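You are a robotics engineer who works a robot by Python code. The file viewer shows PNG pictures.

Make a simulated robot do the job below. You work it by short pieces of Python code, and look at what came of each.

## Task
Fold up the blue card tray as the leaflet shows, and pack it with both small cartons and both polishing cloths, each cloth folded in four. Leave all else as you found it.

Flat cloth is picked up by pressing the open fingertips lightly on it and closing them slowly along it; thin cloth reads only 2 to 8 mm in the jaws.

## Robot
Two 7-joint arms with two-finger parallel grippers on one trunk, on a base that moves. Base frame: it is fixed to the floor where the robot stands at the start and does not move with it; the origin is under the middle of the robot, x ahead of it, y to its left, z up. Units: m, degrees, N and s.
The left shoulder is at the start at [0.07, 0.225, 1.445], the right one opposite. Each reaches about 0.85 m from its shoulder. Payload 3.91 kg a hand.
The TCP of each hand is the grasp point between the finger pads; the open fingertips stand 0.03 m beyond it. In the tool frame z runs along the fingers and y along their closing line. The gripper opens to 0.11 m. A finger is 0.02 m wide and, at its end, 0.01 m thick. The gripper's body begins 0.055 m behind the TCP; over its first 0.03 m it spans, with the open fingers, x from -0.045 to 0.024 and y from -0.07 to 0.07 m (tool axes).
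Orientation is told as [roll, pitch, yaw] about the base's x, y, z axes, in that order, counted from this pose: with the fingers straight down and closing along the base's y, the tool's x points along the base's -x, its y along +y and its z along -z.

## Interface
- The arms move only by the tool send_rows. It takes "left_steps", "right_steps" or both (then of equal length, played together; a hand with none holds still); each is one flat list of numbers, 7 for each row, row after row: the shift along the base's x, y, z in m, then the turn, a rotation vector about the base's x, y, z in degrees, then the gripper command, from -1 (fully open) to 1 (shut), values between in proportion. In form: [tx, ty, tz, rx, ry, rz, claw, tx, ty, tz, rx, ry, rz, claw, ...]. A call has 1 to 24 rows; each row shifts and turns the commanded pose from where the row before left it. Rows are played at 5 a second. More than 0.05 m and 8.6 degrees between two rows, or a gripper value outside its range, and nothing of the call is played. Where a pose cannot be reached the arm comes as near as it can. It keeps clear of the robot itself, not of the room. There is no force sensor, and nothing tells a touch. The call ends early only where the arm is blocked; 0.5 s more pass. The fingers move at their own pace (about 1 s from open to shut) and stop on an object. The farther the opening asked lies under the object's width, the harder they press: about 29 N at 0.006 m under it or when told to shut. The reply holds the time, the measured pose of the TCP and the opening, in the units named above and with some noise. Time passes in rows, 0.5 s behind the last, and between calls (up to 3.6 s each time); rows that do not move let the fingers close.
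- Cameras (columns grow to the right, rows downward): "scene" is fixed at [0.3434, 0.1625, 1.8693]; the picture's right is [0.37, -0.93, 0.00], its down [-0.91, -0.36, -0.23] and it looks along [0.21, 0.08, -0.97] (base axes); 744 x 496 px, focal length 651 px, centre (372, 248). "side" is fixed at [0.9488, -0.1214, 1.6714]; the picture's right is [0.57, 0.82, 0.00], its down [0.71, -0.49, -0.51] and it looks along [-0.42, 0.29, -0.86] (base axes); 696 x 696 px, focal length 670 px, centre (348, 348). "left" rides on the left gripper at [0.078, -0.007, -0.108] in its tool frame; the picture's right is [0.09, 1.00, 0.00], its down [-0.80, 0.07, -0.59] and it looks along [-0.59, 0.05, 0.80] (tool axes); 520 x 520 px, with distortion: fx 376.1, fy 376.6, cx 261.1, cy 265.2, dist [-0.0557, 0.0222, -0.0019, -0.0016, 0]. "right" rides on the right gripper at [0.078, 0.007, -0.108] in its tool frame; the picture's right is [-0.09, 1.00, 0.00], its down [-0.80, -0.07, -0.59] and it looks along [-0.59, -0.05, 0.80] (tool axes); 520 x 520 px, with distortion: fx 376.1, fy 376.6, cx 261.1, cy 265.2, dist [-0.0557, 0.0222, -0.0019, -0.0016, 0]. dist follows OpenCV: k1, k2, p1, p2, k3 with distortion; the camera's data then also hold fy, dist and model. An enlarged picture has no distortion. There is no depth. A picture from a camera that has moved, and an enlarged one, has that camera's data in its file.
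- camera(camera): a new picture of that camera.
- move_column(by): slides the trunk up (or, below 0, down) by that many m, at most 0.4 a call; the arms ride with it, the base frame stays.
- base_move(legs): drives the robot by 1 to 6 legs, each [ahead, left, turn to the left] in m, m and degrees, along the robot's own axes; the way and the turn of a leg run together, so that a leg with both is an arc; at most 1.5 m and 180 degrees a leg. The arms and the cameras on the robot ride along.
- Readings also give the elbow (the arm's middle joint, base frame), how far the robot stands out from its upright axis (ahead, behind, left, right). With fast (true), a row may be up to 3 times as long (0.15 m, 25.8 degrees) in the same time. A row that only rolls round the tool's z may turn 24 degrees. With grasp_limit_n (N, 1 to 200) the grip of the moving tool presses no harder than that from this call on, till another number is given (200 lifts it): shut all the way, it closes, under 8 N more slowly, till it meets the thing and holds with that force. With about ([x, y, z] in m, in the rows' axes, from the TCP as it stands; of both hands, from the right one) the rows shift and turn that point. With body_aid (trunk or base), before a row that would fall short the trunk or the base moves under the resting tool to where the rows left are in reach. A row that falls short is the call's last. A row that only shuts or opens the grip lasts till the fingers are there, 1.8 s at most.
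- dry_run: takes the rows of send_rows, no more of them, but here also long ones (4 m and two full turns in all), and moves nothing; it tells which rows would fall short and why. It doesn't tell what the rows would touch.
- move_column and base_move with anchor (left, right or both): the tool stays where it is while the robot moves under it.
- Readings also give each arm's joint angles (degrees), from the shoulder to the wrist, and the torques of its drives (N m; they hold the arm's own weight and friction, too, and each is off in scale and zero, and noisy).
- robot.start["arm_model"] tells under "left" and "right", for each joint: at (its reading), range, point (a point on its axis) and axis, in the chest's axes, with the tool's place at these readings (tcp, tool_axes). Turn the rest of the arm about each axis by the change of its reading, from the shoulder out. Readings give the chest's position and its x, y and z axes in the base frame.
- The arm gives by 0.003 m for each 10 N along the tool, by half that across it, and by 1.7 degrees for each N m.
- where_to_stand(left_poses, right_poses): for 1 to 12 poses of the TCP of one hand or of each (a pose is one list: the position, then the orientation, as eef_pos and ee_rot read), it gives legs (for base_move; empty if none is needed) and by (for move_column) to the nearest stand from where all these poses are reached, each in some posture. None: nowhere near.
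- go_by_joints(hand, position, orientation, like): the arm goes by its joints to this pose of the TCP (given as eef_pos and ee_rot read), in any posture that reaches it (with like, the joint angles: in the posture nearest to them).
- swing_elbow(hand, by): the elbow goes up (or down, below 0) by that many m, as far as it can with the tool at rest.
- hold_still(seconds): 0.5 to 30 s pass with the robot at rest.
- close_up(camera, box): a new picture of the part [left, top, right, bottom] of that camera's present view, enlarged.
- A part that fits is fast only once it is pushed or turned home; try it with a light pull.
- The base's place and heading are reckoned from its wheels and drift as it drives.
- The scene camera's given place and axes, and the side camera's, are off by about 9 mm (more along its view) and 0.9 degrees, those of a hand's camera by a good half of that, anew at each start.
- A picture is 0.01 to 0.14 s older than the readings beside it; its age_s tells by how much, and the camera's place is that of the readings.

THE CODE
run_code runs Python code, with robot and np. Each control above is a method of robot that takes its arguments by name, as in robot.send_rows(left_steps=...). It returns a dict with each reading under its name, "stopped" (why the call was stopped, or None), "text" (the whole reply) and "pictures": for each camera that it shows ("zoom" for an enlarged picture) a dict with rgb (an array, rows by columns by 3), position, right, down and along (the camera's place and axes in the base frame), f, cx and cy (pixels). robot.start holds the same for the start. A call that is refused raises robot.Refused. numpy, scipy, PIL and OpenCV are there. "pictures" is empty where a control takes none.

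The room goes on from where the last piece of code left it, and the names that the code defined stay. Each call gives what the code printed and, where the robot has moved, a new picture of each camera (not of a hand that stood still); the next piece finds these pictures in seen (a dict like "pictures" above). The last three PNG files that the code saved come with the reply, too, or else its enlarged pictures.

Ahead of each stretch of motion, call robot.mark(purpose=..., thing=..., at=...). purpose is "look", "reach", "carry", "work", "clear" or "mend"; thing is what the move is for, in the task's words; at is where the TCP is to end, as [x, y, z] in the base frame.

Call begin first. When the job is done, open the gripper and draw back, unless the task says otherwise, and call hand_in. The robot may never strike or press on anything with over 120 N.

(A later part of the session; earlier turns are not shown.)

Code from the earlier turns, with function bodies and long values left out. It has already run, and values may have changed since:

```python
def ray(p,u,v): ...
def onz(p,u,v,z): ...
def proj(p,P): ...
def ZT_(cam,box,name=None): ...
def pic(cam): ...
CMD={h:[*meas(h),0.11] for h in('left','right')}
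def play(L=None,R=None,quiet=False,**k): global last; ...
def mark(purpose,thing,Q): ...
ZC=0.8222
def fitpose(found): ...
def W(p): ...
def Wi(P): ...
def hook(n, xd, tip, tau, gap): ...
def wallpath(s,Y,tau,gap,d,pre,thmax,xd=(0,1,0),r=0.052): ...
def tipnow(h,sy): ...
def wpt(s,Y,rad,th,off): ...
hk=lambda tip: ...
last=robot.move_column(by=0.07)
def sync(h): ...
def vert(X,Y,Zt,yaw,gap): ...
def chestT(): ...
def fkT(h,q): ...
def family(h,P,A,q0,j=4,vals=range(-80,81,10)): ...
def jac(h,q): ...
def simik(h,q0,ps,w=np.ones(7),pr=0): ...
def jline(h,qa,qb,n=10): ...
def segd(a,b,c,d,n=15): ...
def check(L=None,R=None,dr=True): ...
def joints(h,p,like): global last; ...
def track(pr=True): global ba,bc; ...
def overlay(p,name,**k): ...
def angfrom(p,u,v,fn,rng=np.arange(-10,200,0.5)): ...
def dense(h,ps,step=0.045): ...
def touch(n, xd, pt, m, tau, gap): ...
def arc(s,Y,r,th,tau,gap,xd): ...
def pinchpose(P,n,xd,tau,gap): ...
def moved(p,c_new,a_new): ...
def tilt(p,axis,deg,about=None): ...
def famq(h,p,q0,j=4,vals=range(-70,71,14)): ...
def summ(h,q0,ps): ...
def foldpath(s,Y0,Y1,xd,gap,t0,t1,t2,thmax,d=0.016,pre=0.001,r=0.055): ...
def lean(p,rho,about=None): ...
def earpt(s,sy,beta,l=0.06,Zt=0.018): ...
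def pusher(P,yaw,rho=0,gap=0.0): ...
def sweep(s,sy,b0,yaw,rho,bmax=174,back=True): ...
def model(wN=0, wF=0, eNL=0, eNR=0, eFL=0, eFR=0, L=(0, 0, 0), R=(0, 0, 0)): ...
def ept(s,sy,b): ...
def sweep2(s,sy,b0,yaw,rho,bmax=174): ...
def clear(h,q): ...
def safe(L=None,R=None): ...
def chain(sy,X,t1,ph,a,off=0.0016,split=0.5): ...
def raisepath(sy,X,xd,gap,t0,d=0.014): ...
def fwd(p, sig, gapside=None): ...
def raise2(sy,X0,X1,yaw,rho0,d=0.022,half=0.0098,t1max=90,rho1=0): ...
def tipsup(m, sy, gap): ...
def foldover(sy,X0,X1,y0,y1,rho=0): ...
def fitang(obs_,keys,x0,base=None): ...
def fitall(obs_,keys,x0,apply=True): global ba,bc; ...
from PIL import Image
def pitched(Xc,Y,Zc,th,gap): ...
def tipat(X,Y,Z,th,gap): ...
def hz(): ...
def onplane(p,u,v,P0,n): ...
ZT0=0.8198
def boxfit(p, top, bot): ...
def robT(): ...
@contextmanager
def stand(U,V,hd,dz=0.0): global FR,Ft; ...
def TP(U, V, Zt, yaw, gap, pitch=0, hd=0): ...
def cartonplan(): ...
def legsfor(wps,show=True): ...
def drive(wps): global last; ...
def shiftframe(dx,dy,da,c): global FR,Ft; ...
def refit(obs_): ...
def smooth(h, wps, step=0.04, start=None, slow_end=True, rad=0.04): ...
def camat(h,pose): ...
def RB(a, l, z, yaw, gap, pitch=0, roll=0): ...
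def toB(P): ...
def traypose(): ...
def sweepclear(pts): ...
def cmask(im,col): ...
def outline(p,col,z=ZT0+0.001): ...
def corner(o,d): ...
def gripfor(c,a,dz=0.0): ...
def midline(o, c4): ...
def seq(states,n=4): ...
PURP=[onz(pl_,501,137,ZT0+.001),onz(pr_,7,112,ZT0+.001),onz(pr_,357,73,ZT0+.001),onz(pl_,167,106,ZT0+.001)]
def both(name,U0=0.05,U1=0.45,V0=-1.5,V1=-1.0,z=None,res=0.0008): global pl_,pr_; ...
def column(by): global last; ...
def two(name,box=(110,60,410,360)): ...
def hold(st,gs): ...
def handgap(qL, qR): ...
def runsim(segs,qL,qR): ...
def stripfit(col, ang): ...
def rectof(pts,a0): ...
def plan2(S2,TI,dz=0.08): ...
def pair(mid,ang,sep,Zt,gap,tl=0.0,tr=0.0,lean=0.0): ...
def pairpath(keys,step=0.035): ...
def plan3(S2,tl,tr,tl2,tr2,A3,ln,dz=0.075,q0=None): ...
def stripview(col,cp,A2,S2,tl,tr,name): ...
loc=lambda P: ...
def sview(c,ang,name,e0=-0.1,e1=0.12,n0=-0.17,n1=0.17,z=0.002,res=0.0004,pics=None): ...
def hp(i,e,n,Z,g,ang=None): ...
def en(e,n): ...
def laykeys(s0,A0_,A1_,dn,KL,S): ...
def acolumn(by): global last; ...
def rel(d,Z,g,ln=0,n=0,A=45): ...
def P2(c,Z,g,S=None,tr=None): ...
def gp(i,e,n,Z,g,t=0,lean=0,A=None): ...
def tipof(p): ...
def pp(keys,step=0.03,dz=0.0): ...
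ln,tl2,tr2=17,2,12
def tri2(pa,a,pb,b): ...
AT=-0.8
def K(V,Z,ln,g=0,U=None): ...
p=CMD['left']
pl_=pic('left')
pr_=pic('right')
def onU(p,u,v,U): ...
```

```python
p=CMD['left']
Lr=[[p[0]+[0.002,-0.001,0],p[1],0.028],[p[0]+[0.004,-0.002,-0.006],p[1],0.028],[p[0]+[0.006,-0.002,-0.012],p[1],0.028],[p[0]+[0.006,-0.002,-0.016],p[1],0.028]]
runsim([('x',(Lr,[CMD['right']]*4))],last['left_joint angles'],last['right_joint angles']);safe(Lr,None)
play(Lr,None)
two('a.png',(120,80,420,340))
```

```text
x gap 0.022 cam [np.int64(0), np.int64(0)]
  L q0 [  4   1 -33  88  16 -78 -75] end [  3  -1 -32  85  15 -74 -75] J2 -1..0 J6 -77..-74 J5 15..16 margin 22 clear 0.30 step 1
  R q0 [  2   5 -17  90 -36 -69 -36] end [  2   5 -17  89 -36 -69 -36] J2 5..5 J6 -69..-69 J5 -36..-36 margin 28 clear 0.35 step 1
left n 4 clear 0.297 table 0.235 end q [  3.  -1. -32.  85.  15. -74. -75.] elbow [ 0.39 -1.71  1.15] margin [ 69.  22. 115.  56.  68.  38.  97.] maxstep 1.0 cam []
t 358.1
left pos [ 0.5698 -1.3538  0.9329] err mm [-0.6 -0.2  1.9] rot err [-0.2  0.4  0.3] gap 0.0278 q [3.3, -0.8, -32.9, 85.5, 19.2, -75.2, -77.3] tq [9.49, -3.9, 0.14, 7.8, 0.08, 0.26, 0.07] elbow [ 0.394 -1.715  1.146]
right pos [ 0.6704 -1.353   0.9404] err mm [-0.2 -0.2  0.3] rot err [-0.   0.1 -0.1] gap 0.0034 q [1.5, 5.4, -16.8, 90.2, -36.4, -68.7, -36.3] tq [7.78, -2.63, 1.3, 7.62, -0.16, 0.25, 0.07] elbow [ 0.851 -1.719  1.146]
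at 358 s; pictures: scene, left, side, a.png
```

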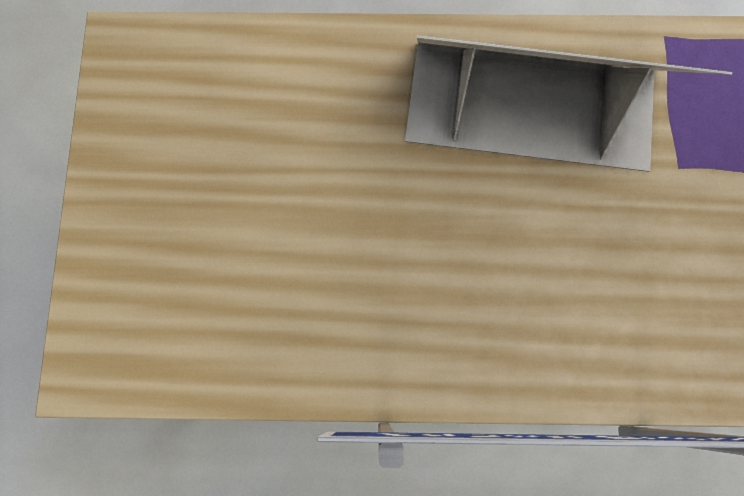

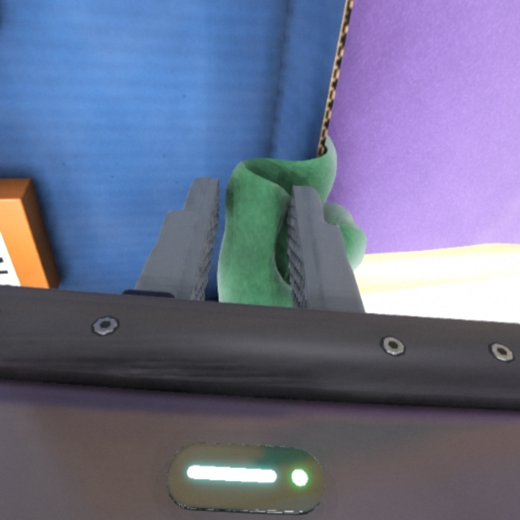

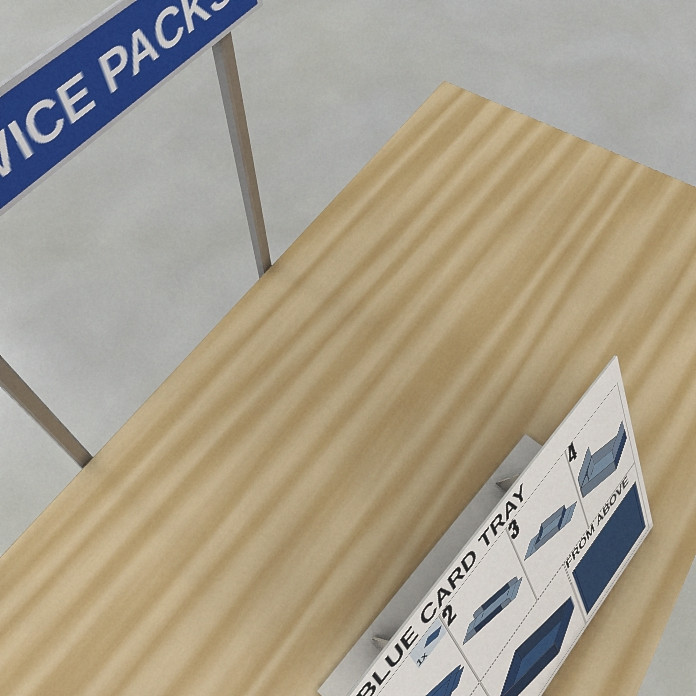

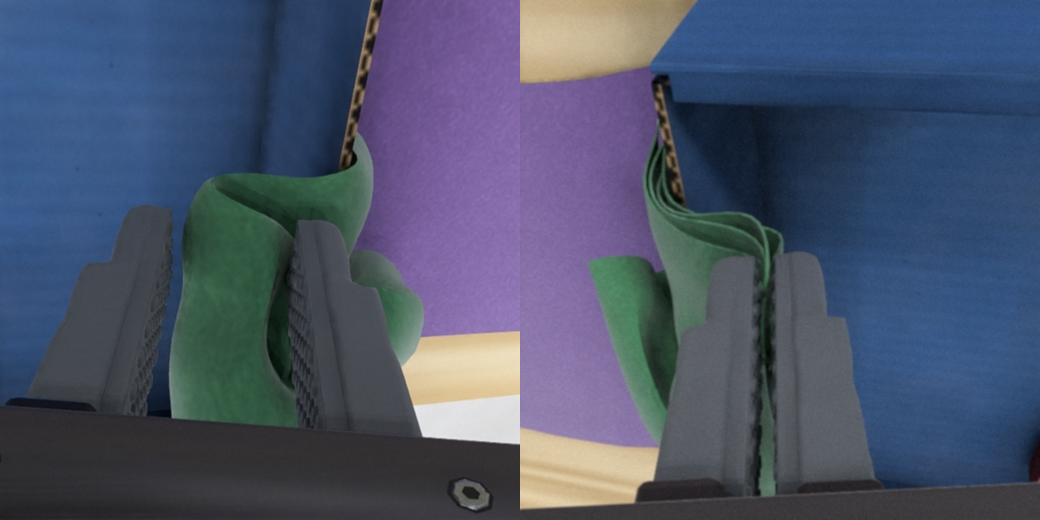

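```python
p=CMD['left']
Lr=[[p[0]+[0.001,-0.001,-0.004],p[1],0.028],[p[0]+[0.002,-0.002,-0.009],p[1],0.026],[p[0]+[0.003,-0.001,-0.012],p[1],0.018],[p[0]+[0.003,0.001,-0.013],p[1],0.009],[p[0]+[0.003,0.002,-0.013],p[1],0],[p[0]+[0.003,0.002,-0.013],p[1],0]]
play(Lr,None)
two('a.png',(120,80,420,340))
```

```text
t 365.0
left pos [ 0.5726 -1.3515  0.9192] err mm [-0.8  0.   1.2] rot err [0.1 0.  0.2] gap 0.0026 q [3.4, -1.9, -32.0, 82.6, 18.0, -72.4, -77.0] tq [9.15, -4.65, 0.35, 7.8, 0.08, 0.24, 0.02] elbow [ 0.398 -1.715  1.147]
right pos [ 0.6701 -1.3531  0.9403] err mm [-0.5 -0.3  0.2] rot err [-0.   0.1 -0.1] gap 0.0034 q [1.5, 5.4, -16.9, 90.2, -36.4, -68.7, -36.3] tq [8.22, -2.19, 1.11, 7.42, -0.09, 0.23, 0.06] elbow [ 0.851 -1.719  1.146]
at 365 s; pictures: scene, left, side, a.png
```

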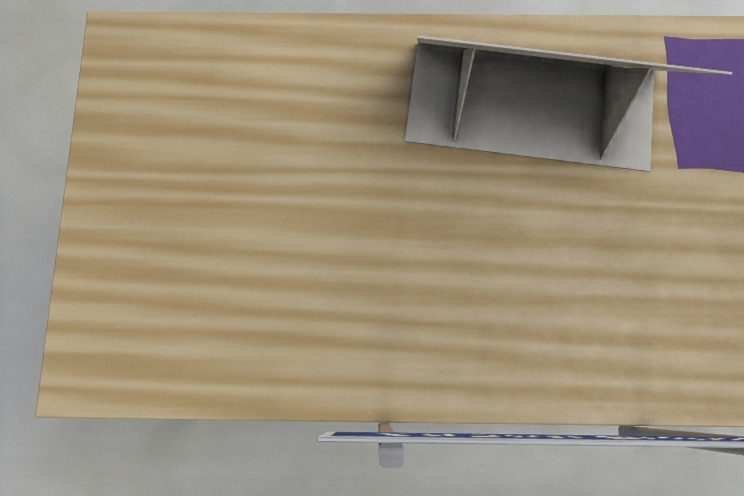

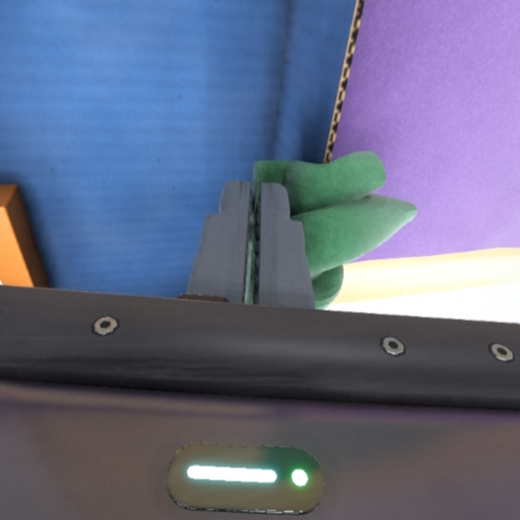

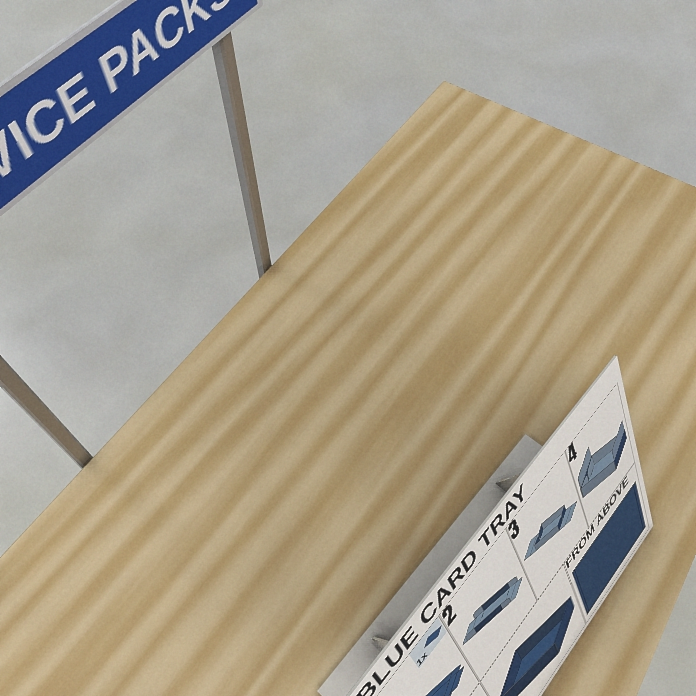

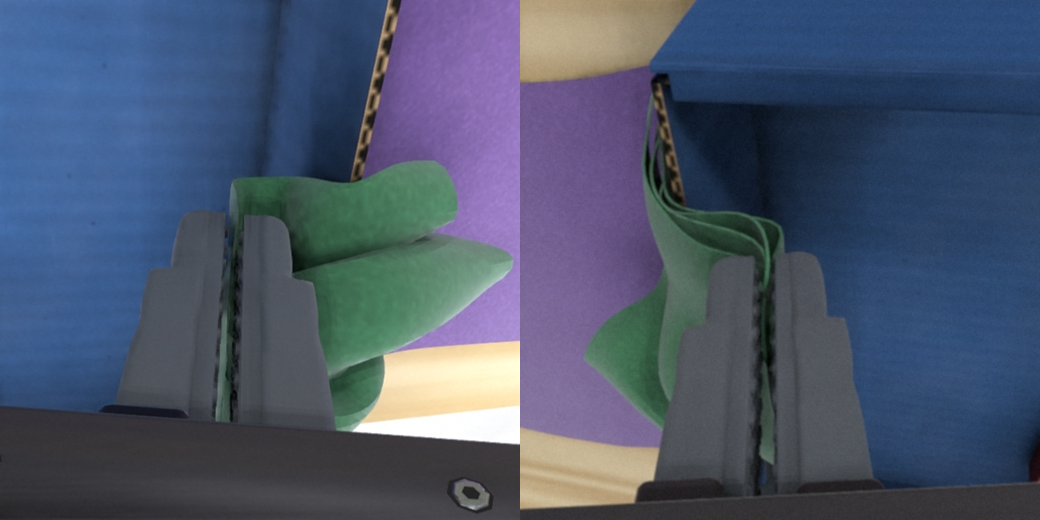

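```python
def hk(i,U,V,Z,ln,g=0,t=None,A=None):
    t=(tl2,tr2)[i] if t is None else t
    s=pair([0,0],AT if A is None else A,0,Z,g,t,t,ln)[i];s[0][:2]+=[U,V];return s
print(tipof(CMD['left'])-[0,0,ZT0],tipof(CMD['right'])-[0,0,ZT0])
Lr=[hk(0,*k) for k in[(0.573,-1.351,0.071,14),(0.571,-1.363,0.069,14),(0.569,-1.378,0.062,14),(0.568,-1.393,0.051,13.5),(0.567,-1.407,0.039,13),(0.567,-1.42,0.028,12.5),(0.567,-1.431,0.021,12),(0.567,-1.437,0.018,12)]]
Rr=[hk(1,0.6645,*k) for k in[(-1.349,0.086,14),(-1.356,0.075,14),(-1.367,0.062,14),(-1.380,0.05,13.5),(-1.393,0.039,13),(-1.405,0.03,12.5),(-1.416,0.023,12),(-1.422,0.021,12)]]
runsim([('lay',(Lr,Rr))],last['left_joint angles'],last['right_joint angles']);safe(Lr,Rr)
mark('carry','green polishing cloth',Rr[-1][0]);play(Lr,Rr)
two('a.png',(0,0,520,380))
```

```text
[ 0.5745 -1.3443  0.0691] [ 0.6645 -1.3457  0.0918]
lay gap 0.023 cam [np.int64(0), np.int64(0)]
  L q0 [  3  -2 -32  83  18 -72 -77] end [ -9   2 -35  87  20 -66 -76] J2 -2..2 J6 -72..-66 J5 18..20 margin 21 clear 0.31 step 2
  R q0 [  2   5 -17  90 -36 -69 -36] end [ -6  13 -27  89 -25 -59 -37] J2 6..13 J6 -68..-59 J5 -35..-25 margin 29 clear 0.35 step 2
left n 8 clear 0.310 table 0.173 end q [ -9.   2. -35.  87.  20. -66. -76.] elbow [ 0.38 -1.78  1.15] margin [ 57.  21. 112.  57.  64.  43.  95.] maxstep 2.0 cam []
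right n 8 clear 0.350 table 0.171 end q [ -6.  13. -27.  89. -25. -59. -37.] elbow [ 0.89 -1.76  1.15] margin [ 60.  29. 120.  55.  49.  47. 135.] maxstep 2.0 cam []
t 367.1
left pos [ 0.5657 -1.4428  0.8703] err mm [-0.2  0.4  3.2] rot err [ 0.2 -0.   0. ] gap 0.0027 q [-8.5, 3.3, -36.1, 87.7, 19.3, -66.4, -73.9] tq [4.73, -2.31, 1.19, 6.13, 0.36, -0.29, -0.01] elbow [ 0.373 -1.777  1.146]
right pos [ 0.6685 -1.4292  0.8697] err mm [-2.2 -1.   0.2] rot err [-0.1  0.2  0.2] gap 0.0032 q [-6.0, 13.2, -27.1, 89.2, -25.8, -58.3, -36.1] tq [5.64, 0.02, 2.98, 6.86, 0.31, -0.36, 0.13] elbow [ 0.888 -1.76   1.15 ]
at 367 s; pictures: scene, right, left, side, a.png
```

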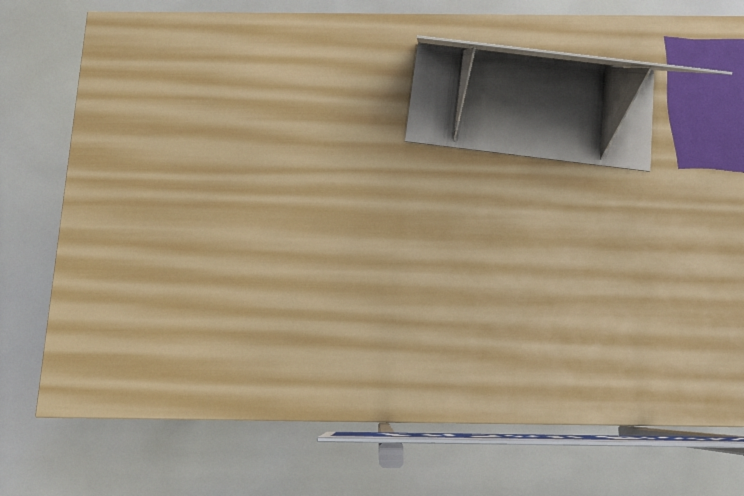

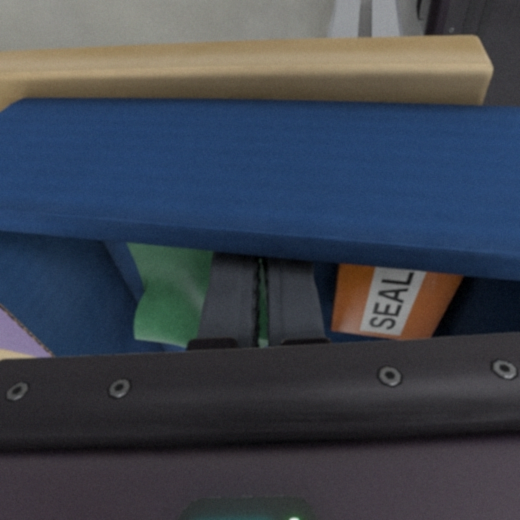

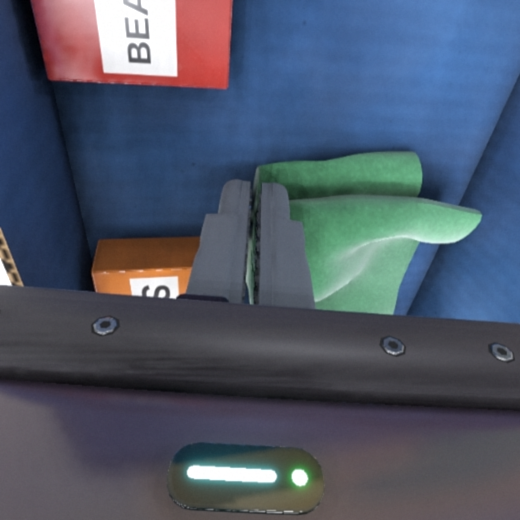

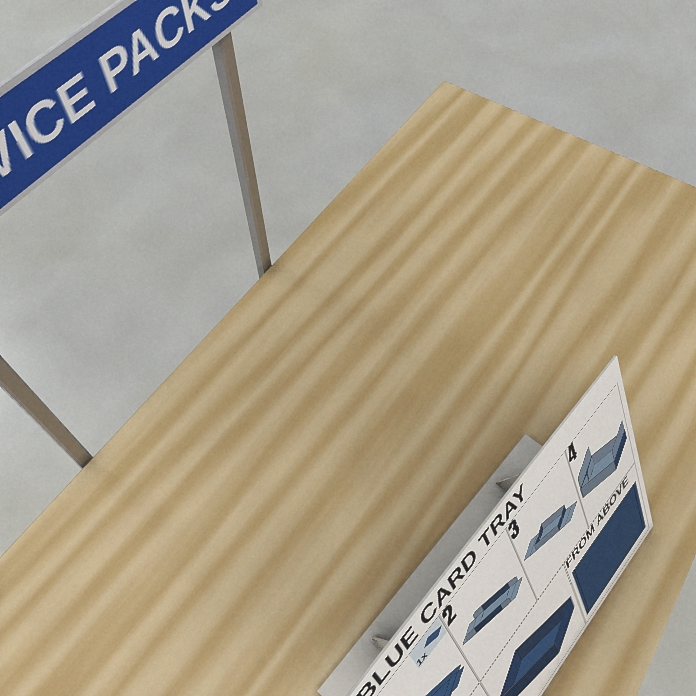

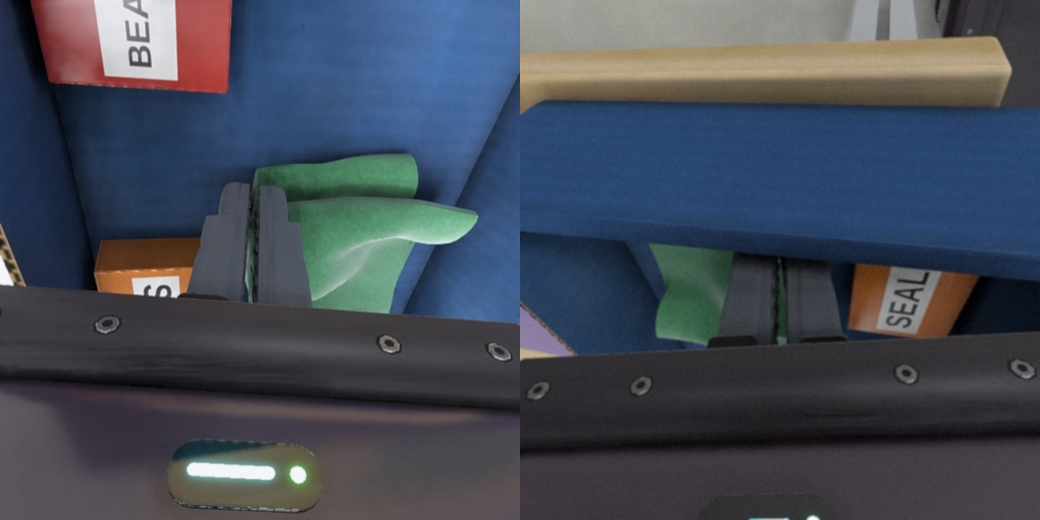

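```python
Lr=[hk(0,*k) for k in[(0.569,-1.437,0.016,12,0),(0.569,-1.437,0.016,12,0.018),(0.569,-1.442,0.018,11,0.018),(0.568,-1.447,0.024,10,0.018),(0.566,-1.448,0.036,9,0.018),(0.563,-1.445,0.052,8,0.018),(0.558,-1.435,0.072,7,0.018),(0.553,-1.42,0.092,6,0.018),(0.55,-1.41,0.105,5,0.018)]]
Rr=[hk(1,0.6635,*k) for k in[(-1.422,0.02,12,0),(-1.422,0.02,12,0.018),(-1.429,0.028,11,0.018),(-1.439,0.032,10,0.018),(-1.449,0.035,9,0.018),(-1.450,0.05,8,0.018),(-1.44,0.072,7,0.018),(-1.422,0.092,6,0.018),(-1.41,0.105,5,0.018)]]
runsim([('rel',(Lr,Rr))],last['left_joint angles'],last['right_joint angles']);safe(Lr,Rr)
mark('clear','green polishing cloth',Rr[-1][0]);play(Lr,Rr)
both('a.png',0.41,0.72,-1.53,-1.29,z=ZC+0.005,res=0.0005)
```

```text
rel gap 0.025 cam [np.int64(0), np.int64(0)]
  L q0 [ -8   3 -36  88  19 -66 -74] end [ -3   2 -30  97  17 -88 -78] J2 2..4 J6 -88..-66 J5 17..19 margin 25 clear 0.34 step 4
  R q0 [ -6  13 -27  89 -26 -58 -36] end [ -6  -5  -6  96 -49 -83 -35] J2 -5..13 J6 -83..-58 J5 -49..-25 margin 18 clear 0.39 step 6
left n 9 clear 0.340 table 0.171 end q [ -3.   2. -30.  97.  17. -88. -78.] elbow [ 0.38 -1.75  1.14] margin [ 57.  25. 112.  47.  65.  27.  94.] maxstep 4.0 cam []
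right n 9 clear 0.388 table 0.170 end q [ -6.  -5.  -6.  96. -49. -83. -35.] elbow [ 0.8  -1.76  1.15] margin [ 56.  18. 120.  46.  35.  32. 136.] maxstep 6.0 cam []
t 370.0
left pos [ 0.5478 -1.4128  0.957 ] err mm [-1.1 -0.2  2.3] rot err [-0.2  0.4 -0. ] gap 0.0177 q [-3.0, 2.7, -31.7, 97.7, 17.4, -88.5, -76.7] tq [7.19, -4.11, 0.43, 7.83, -0.08, 0.14, -0.01] elbow [ 0.375 -1.748  1.144]
right pos [ 0.6683 -1.4133  0.9546] err mm [-1.4 -0.6  0.6] rot err [-0.2 -0.1  0.1] gap 0.0183 q [-6.6, -5.6, -6.1, 97.5, -47.7, -83.0, -36.7] tq [5.73, -2.99, -0.89, 7.34, -0.14, 0.23, 0.14] elbow [ 0.798 -1.761  1.146]
at 370 s; pictures: scene, right, left, side, a.png
```

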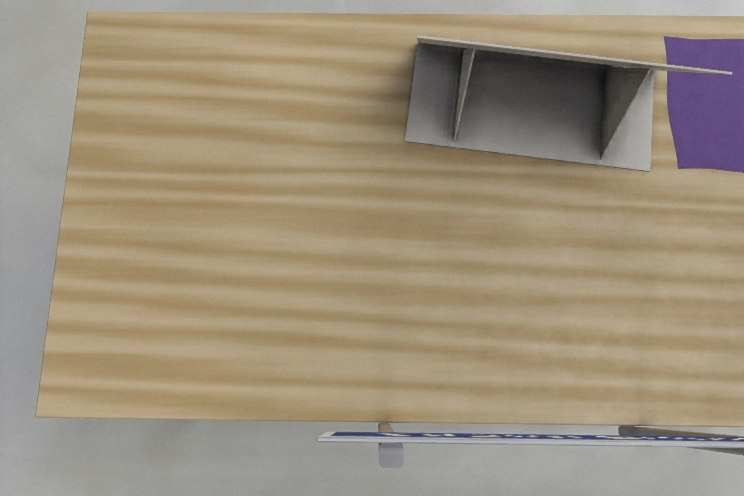

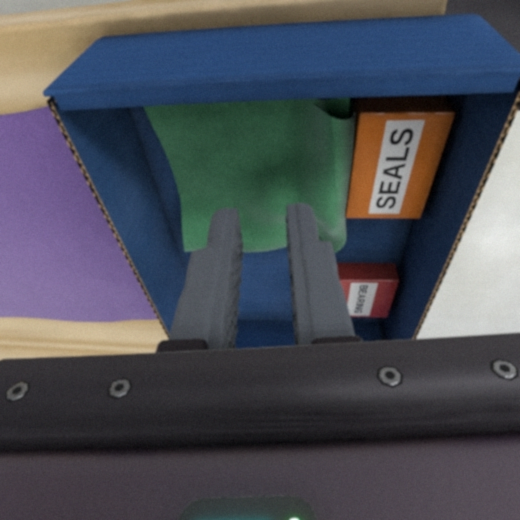

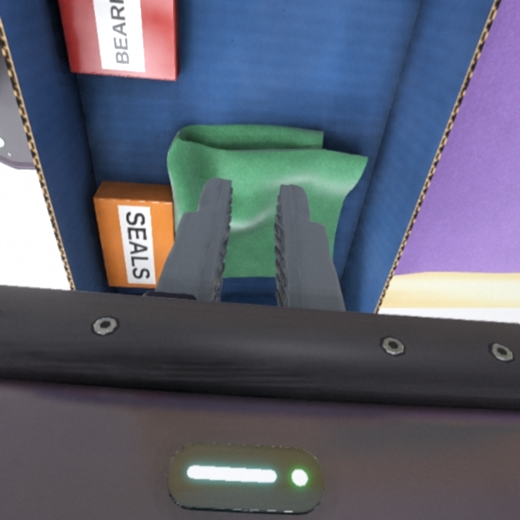

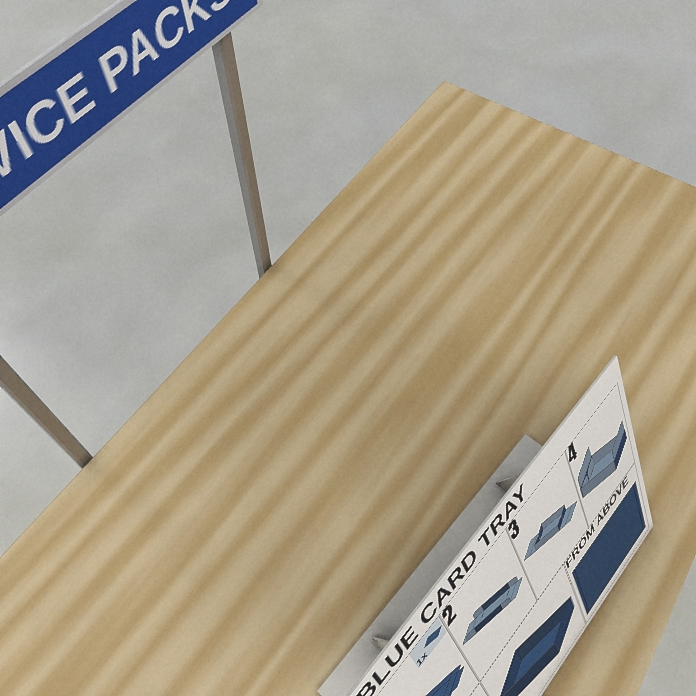

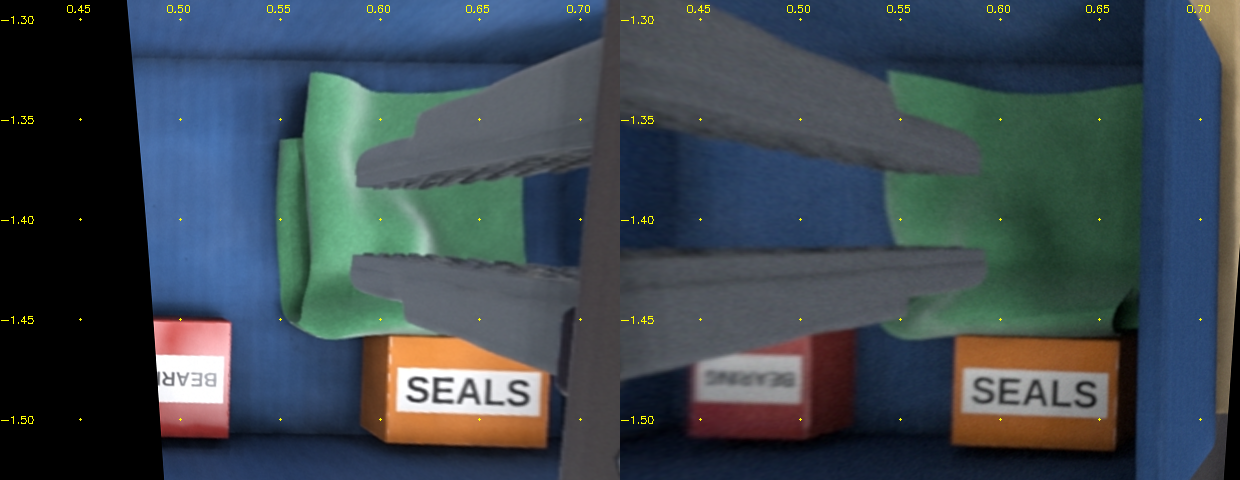

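```python
Image.fromarray(ZT_('left',[150,100,390,300])['rgb']).resize((1080,900),Image.LANCZOS).save('a.png');Image.fromarray(ZT_('right',[130,70,380,280])['rgb']).resize((1070,900),Image.LANCZOS).save('b.png')
print(tri2(pl_,(367,157),pr_,(184,252)), onz(pl_,324,132,ZC+0.004))
```

```text
(array([ 0.5593, -1.3323,  0.0221]), np.float64(0.0012456366513144933)) [ 0.5503 -1.3592  0.8262]
at 370 s; pictures: a.png, b.png
```

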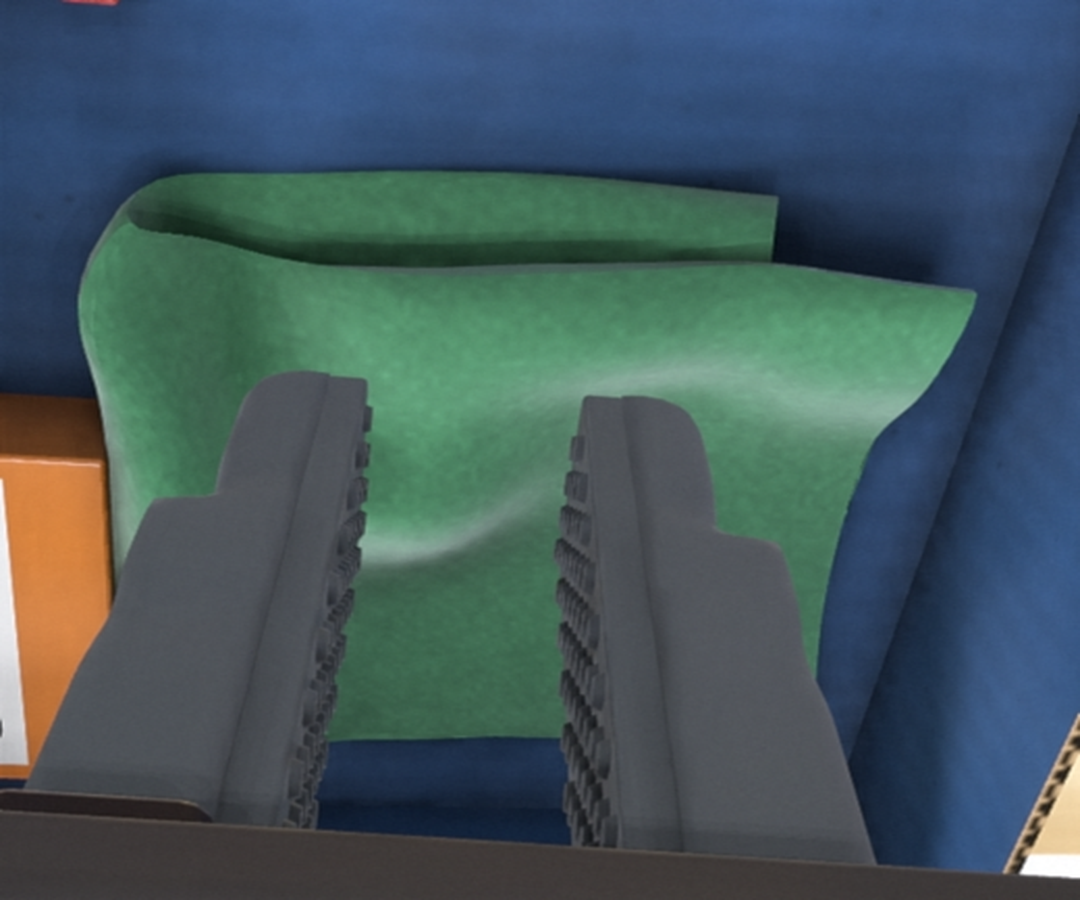

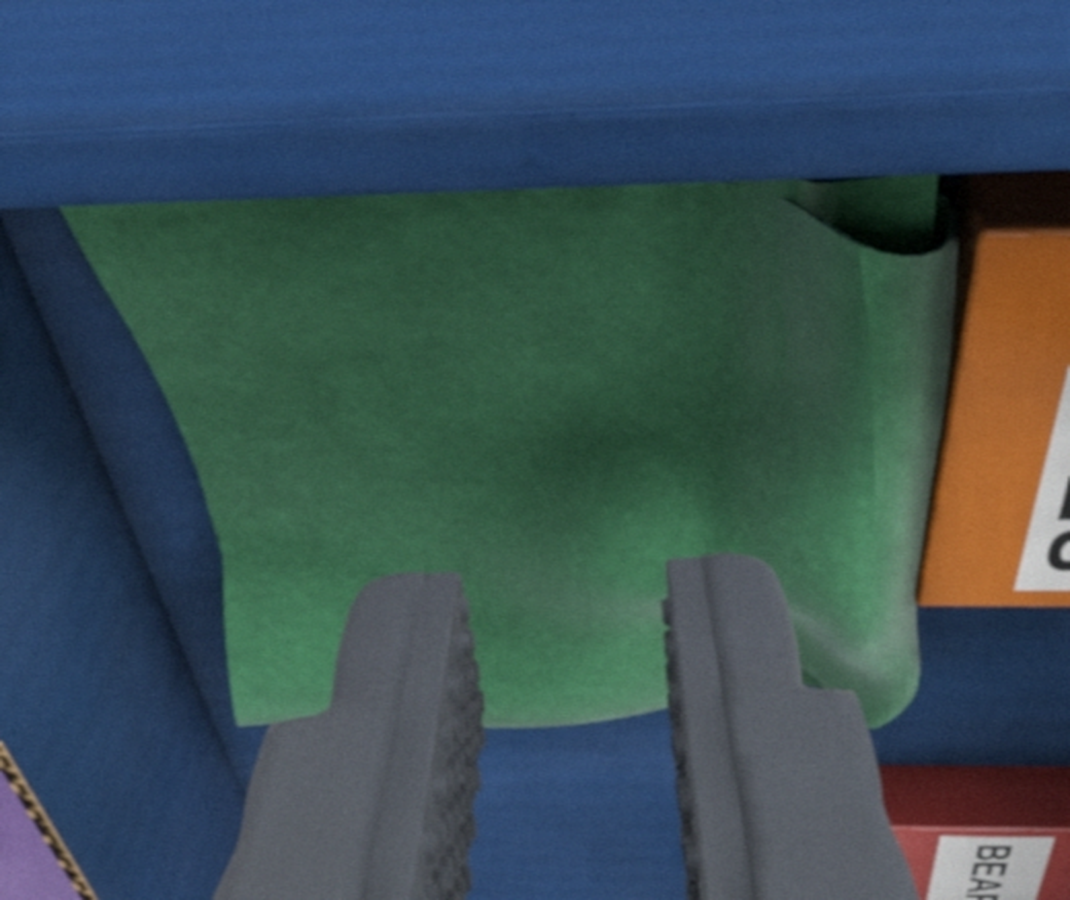

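```python
zl=ZT_('left',[150,100,390,300]);s=zl['rgb'].shape[1]/1080
pts=[((778,197),0.006),((600,178),0.005),((400,171),0.005),((190,175),0.006),((150,190),0.011),((130,212),0.017),((170,235),0.021),((300,262),0.022),((500,266),0.021),((780,263),0.021),((975,292),0.022)]
Q=np.array([onz(zl,u*s,v*s,ZT0+z) for (u,v),z in pts]);print(np.round(Q-[0,0,ZT0],3));print(np.cumsum(np.linalg.norm(np.diff(Q,axis=0),axis=1)))
im=ZT_('left',[290,110,360,180])['rgb'].astype(float);im=np.clip((im/255)**0.7*300,0,255).astype(np.uint8);Image.fromarray(im).resize((900,900),Image.LANCZOS).save('a.png')
print(np.linalg.norm(np.diff(np.array(PURP)[:,:2],axis=0),axis=1))
```

```text
[[ 0.545 -1.36   0.006]
 [ 0.544 -1.386  0.005]
 [ 0.544 -1.414  0.005]
 [ 0.546 -1.443  0.006]
 [ 0.547 -1.448  0.011]
 [ 0.548 -1.45   0.017]
 [ 0.549 -1.444  0.021]
 [ 0.552 -1.427  0.022]
 [ 0.551 -1.401  0.021]
 [ 0.549 -1.363  0.021]
 [ 0.551 -1.335  0.022]]
[0.0255 0.0535 0.0822 0.0893 0.0958 0.1027 0.1198 0.1464 0.1846 0.2125]
[0.2528 0.2479 0.2532]
at 370 s; pictures: a.png
```

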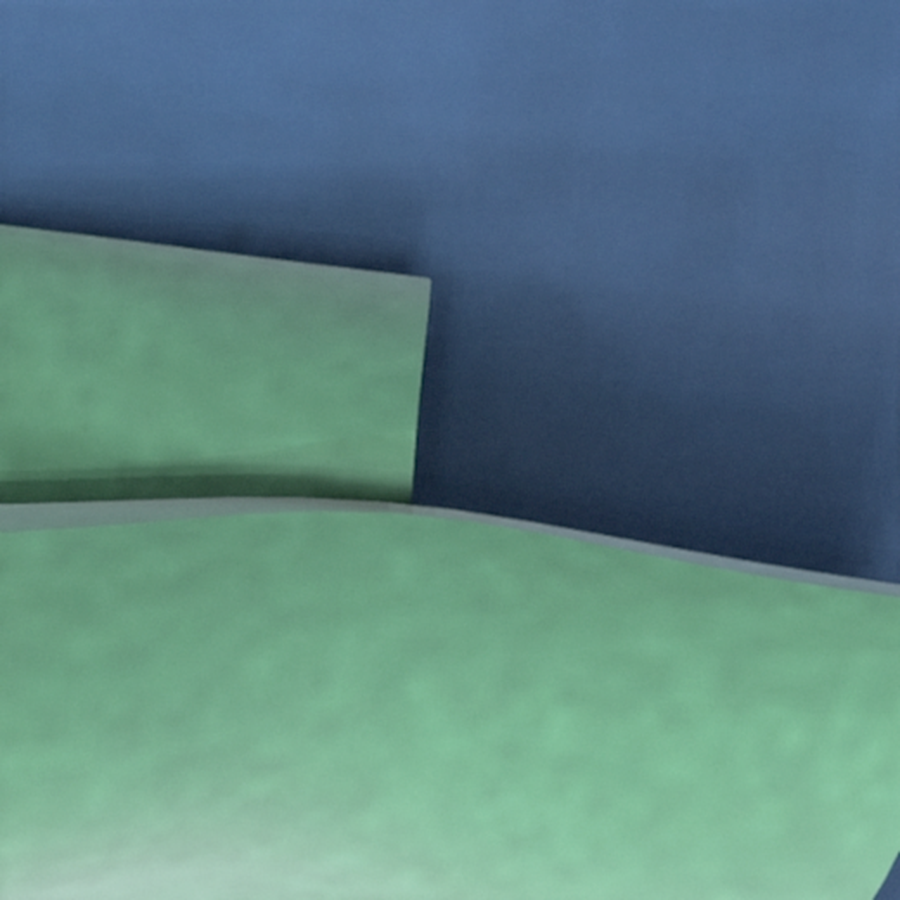

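```python
sync('left'); sync('right')
print(tipof(CMD['left'])-[0,0,ZT0],tipof(CMD['right'])-[0,0,ZT0],CMD['left'][2])
Lr=[hk(0,U,V,Z,ln,g) for U,V,Z,ln,g in[(0.547,-1.406,0.096,5,0.01),(0.543,-1.395,0.075,4,0),(0.54,-1.385,0.052,3,0),(0.538,-1.38,0.032,3,0),(0.539,-1.378,0.018,3,0),(0.541,-1.378,0.009,3,0),(0.541,-1.378,0.0055,3,0),(0.541,-1.378,0.0042,3,0)]]
Rr=[hk(1,U,V,Z,ln,g) for U,V,Z,ln,g in[(0.661,-1.407,0.096,4,0.03),(0.658,-1.401,0.075,3,0.045),(0.656,-1.395,0.052,2,0.045),(0.655,-1.392,0.034,1,0.045),(0.654,-1.392,0.021,0,0.045),(0.654,-1.392,0.013,0,0.045),(0.654,-1.392,0.0095,0,0.045),(0.654,-1.392,0.0082,0,0.045)]]
runsim([('dn',(Lr,Rr))],last['left_joint angles'],last['right_joint angles']);safe(Lr,Rr)
```

```text
[ 0.5487 -1.4103  0.1073] [ 0.6622 -1.4108  0.1056] 0.018
dn gap 0.043 cam [np.int64(0), np.int64(0)]
  L q0 [ -3   3 -32  98  17 -88 -77] end [  3  -6 -21  71  11 -72 -81] J2 -6..1 J6 -86..-72 J5 11..16 margin 17 clear 0.31 step 6
  R q0 [ -7  -6  -6  98 -48 -83 -37] end [  5   0 -14  71 -37 -69 -39] J2 -5..0 J6 -82..-69 J5 -47..-37 margin 18 clear 0.37 step 6
left n 8 clear 0.306 table 0.164 end q [  3.  -6. -21.  71.  11. -72. -81.] elbow [ 0.42 -1.71  1.15] margin [ 63.  17. 118.  49.  68.  29.  91.] maxstep 6.0 cam []
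right n 8 clear 0.370 table 0.163 end q [  5.   0. -14.  71. -37. -69. -39.] elbow [ 0.82 -1.7   1.15] margin [ 61.  18. 133.  50.  37.  33. 133.] maxstep 6.0 cam []
at 370 s; pictures: scene, side
```

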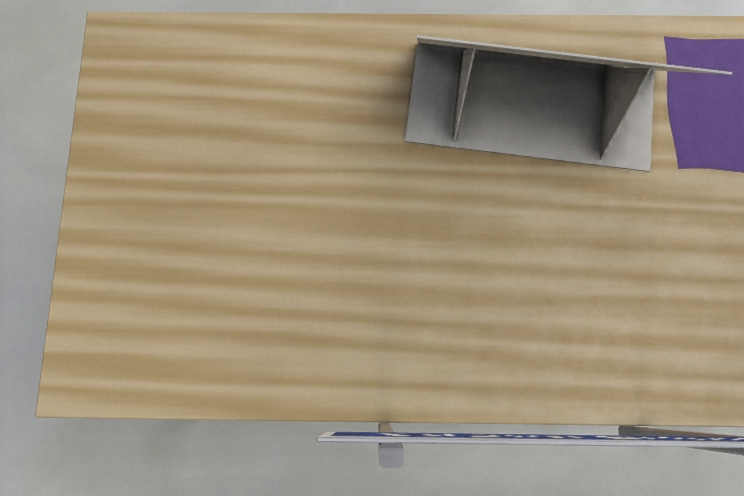

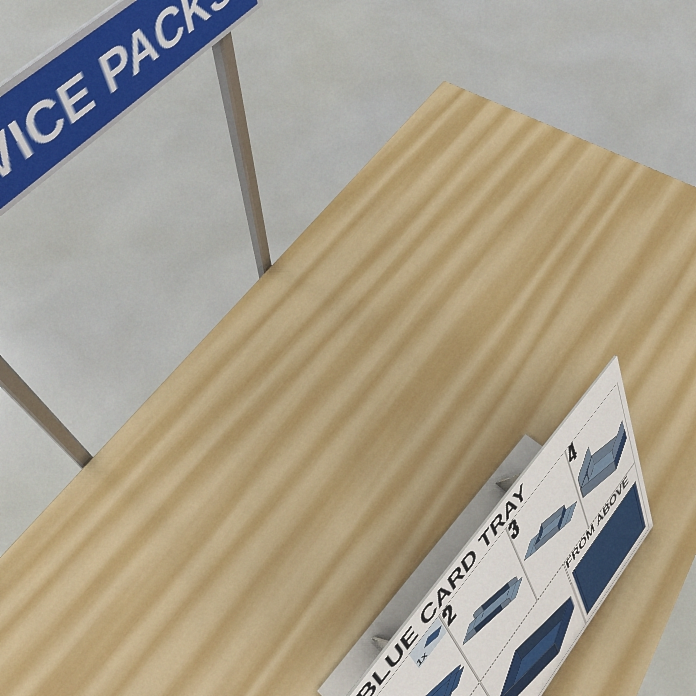

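```python
Lr=[hk(0,U,V,Z,ln,g,t) for U,V,Z,ln,g,t in[(0.548,-1.406,0.096,5,0.01,2),(0.545,-1.395,0.075,4,0,1.5),(0.542,-1.385,0.052,3,0,1),(0.541,-1.38,0.032,3,0,0.5),(0.542,-1.378,0.018,2,0,0),(0.547,-1.378,0.011,2,0,0),(0.548,-1.378,0.006,2,0,0),(0.548,-1.378,0.0036,2,0,0)]]
safe(Lr,Rr);mark('mend','green polishing cloth',Lr[-1][0]);play(Lr,Rr)
Image.fromarray(ZT_('left',[120,90,460,320])['rgb']).resize((1040,703),Image.LANCZOS).save('a.png')
```

```text
left n 8 clear 0.305 table 0.163 end q [  5.  -6. -24.  69.  13. -74. -79.] elbow [ 0.42 -1.7   1.15] margin [ 63.  17. 117.  49.  68.  29.  92.] maxstep 7.0 cam []
right n 8 clear 0.370 table 0.163 end q [  5.   0. -14.  71. -37. -69. -39.] elbow [ 0.82 -1.7   1.15] margin [ 61.  18. 133.  50.  37.  33. 133.] maxstep 6.0 cam []
t 372.0
left pos [ 0.5479 -1.3794  0.8546] err mm [-0.1 -0.3  1.2] rot err [ 0.2 -0.3 -0.1] gap 0.0 q [4.6, -5.8, -24.2, 69.8, 14.5, -73.6, -80.7] tq [8.59, -4.98, -0.3, 6.46, -0.11, 0.08, -0.02] elbow [ 0.417 -1.707  1.15 ]
right pos [ 0.6608 -1.3918  0.8579] err mm [0.6 0.3 0.6] rot err [ 0.3 -0.3 -0.2] gap 0.0452 q [4.5, 0.6, -14.9, 72.0, -37.3, -68.4, -38.2] tq [8.16, -2.57, 0.51, 6.03, -0.44, 0.1, 0.1] elbow [ 0.826 -1.704  1.148]
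at 372 s; pictures: scene, right, left, side, a.png
```

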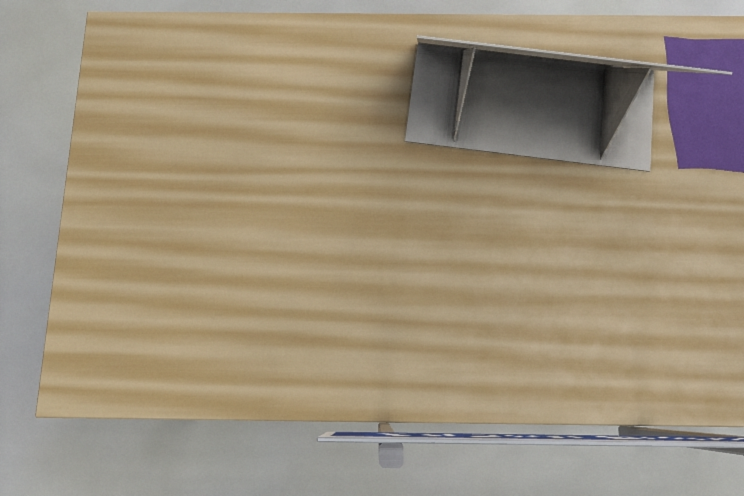

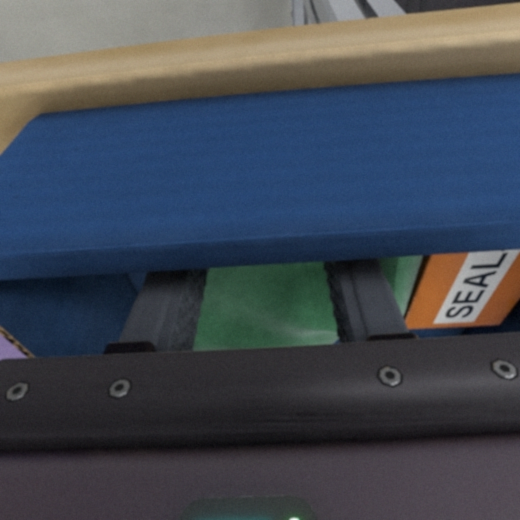

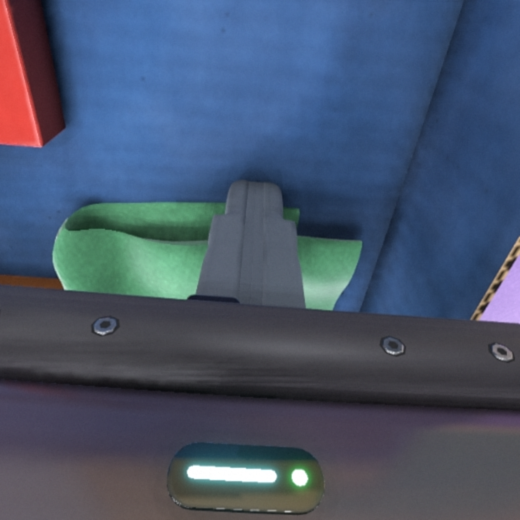

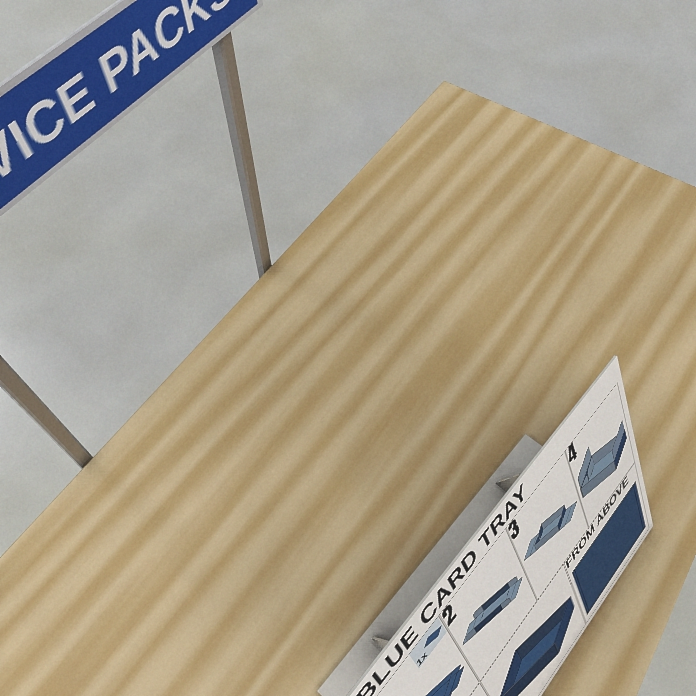

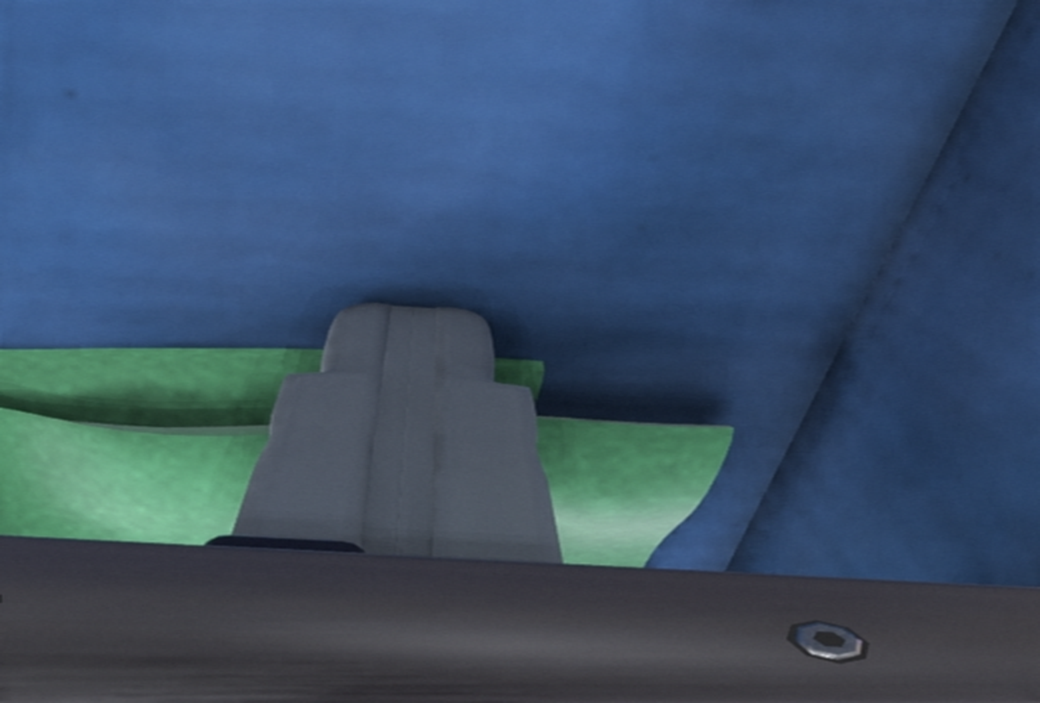

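```python
Lr=[hk(0,0.548,V,0.0036,2,0,0) for V in(-1.375,-1.370,-1.365,-1.360,-1.356,-1.353)]
play(Lr,None)
Image.fromarray(ZT_('left',[0,90,460,320])['rgb']).resize((1200,600),Image.LANCZOS).save('a.png')
```

```text
t 373.5
left pos [ 0.5483 -1.3541  0.8545] err mm [ 0.3 -0.1  1.1] rot err [ 0.1 -0.4 -0.2] gap 0.0 q [9.2, -7.4, -22.0, 64.2, 12.7, -72.8, -80.6] tq [9.84, -3.87, 0.28, 6.21, 0.12, 0.37, 0.03] elbow [ 0.424 -1.683  1.155]
right pos [ 0.661  -1.3919  0.8579] err mm [0.8 0.2 0.6] rot err [ 0.3 -0.2 -0.3] gap 0.0452 q [4.5, 0.6, -14.8, 72.0, -37.3, -68.4, -38.1] tq [7.3, -2.56, 0.62, 6.34, -0.37, -0.07, 0.1] elbow [ 0.826 -1.704  1.148]
at 374 s; pictures: scene, left, side, a.png
```

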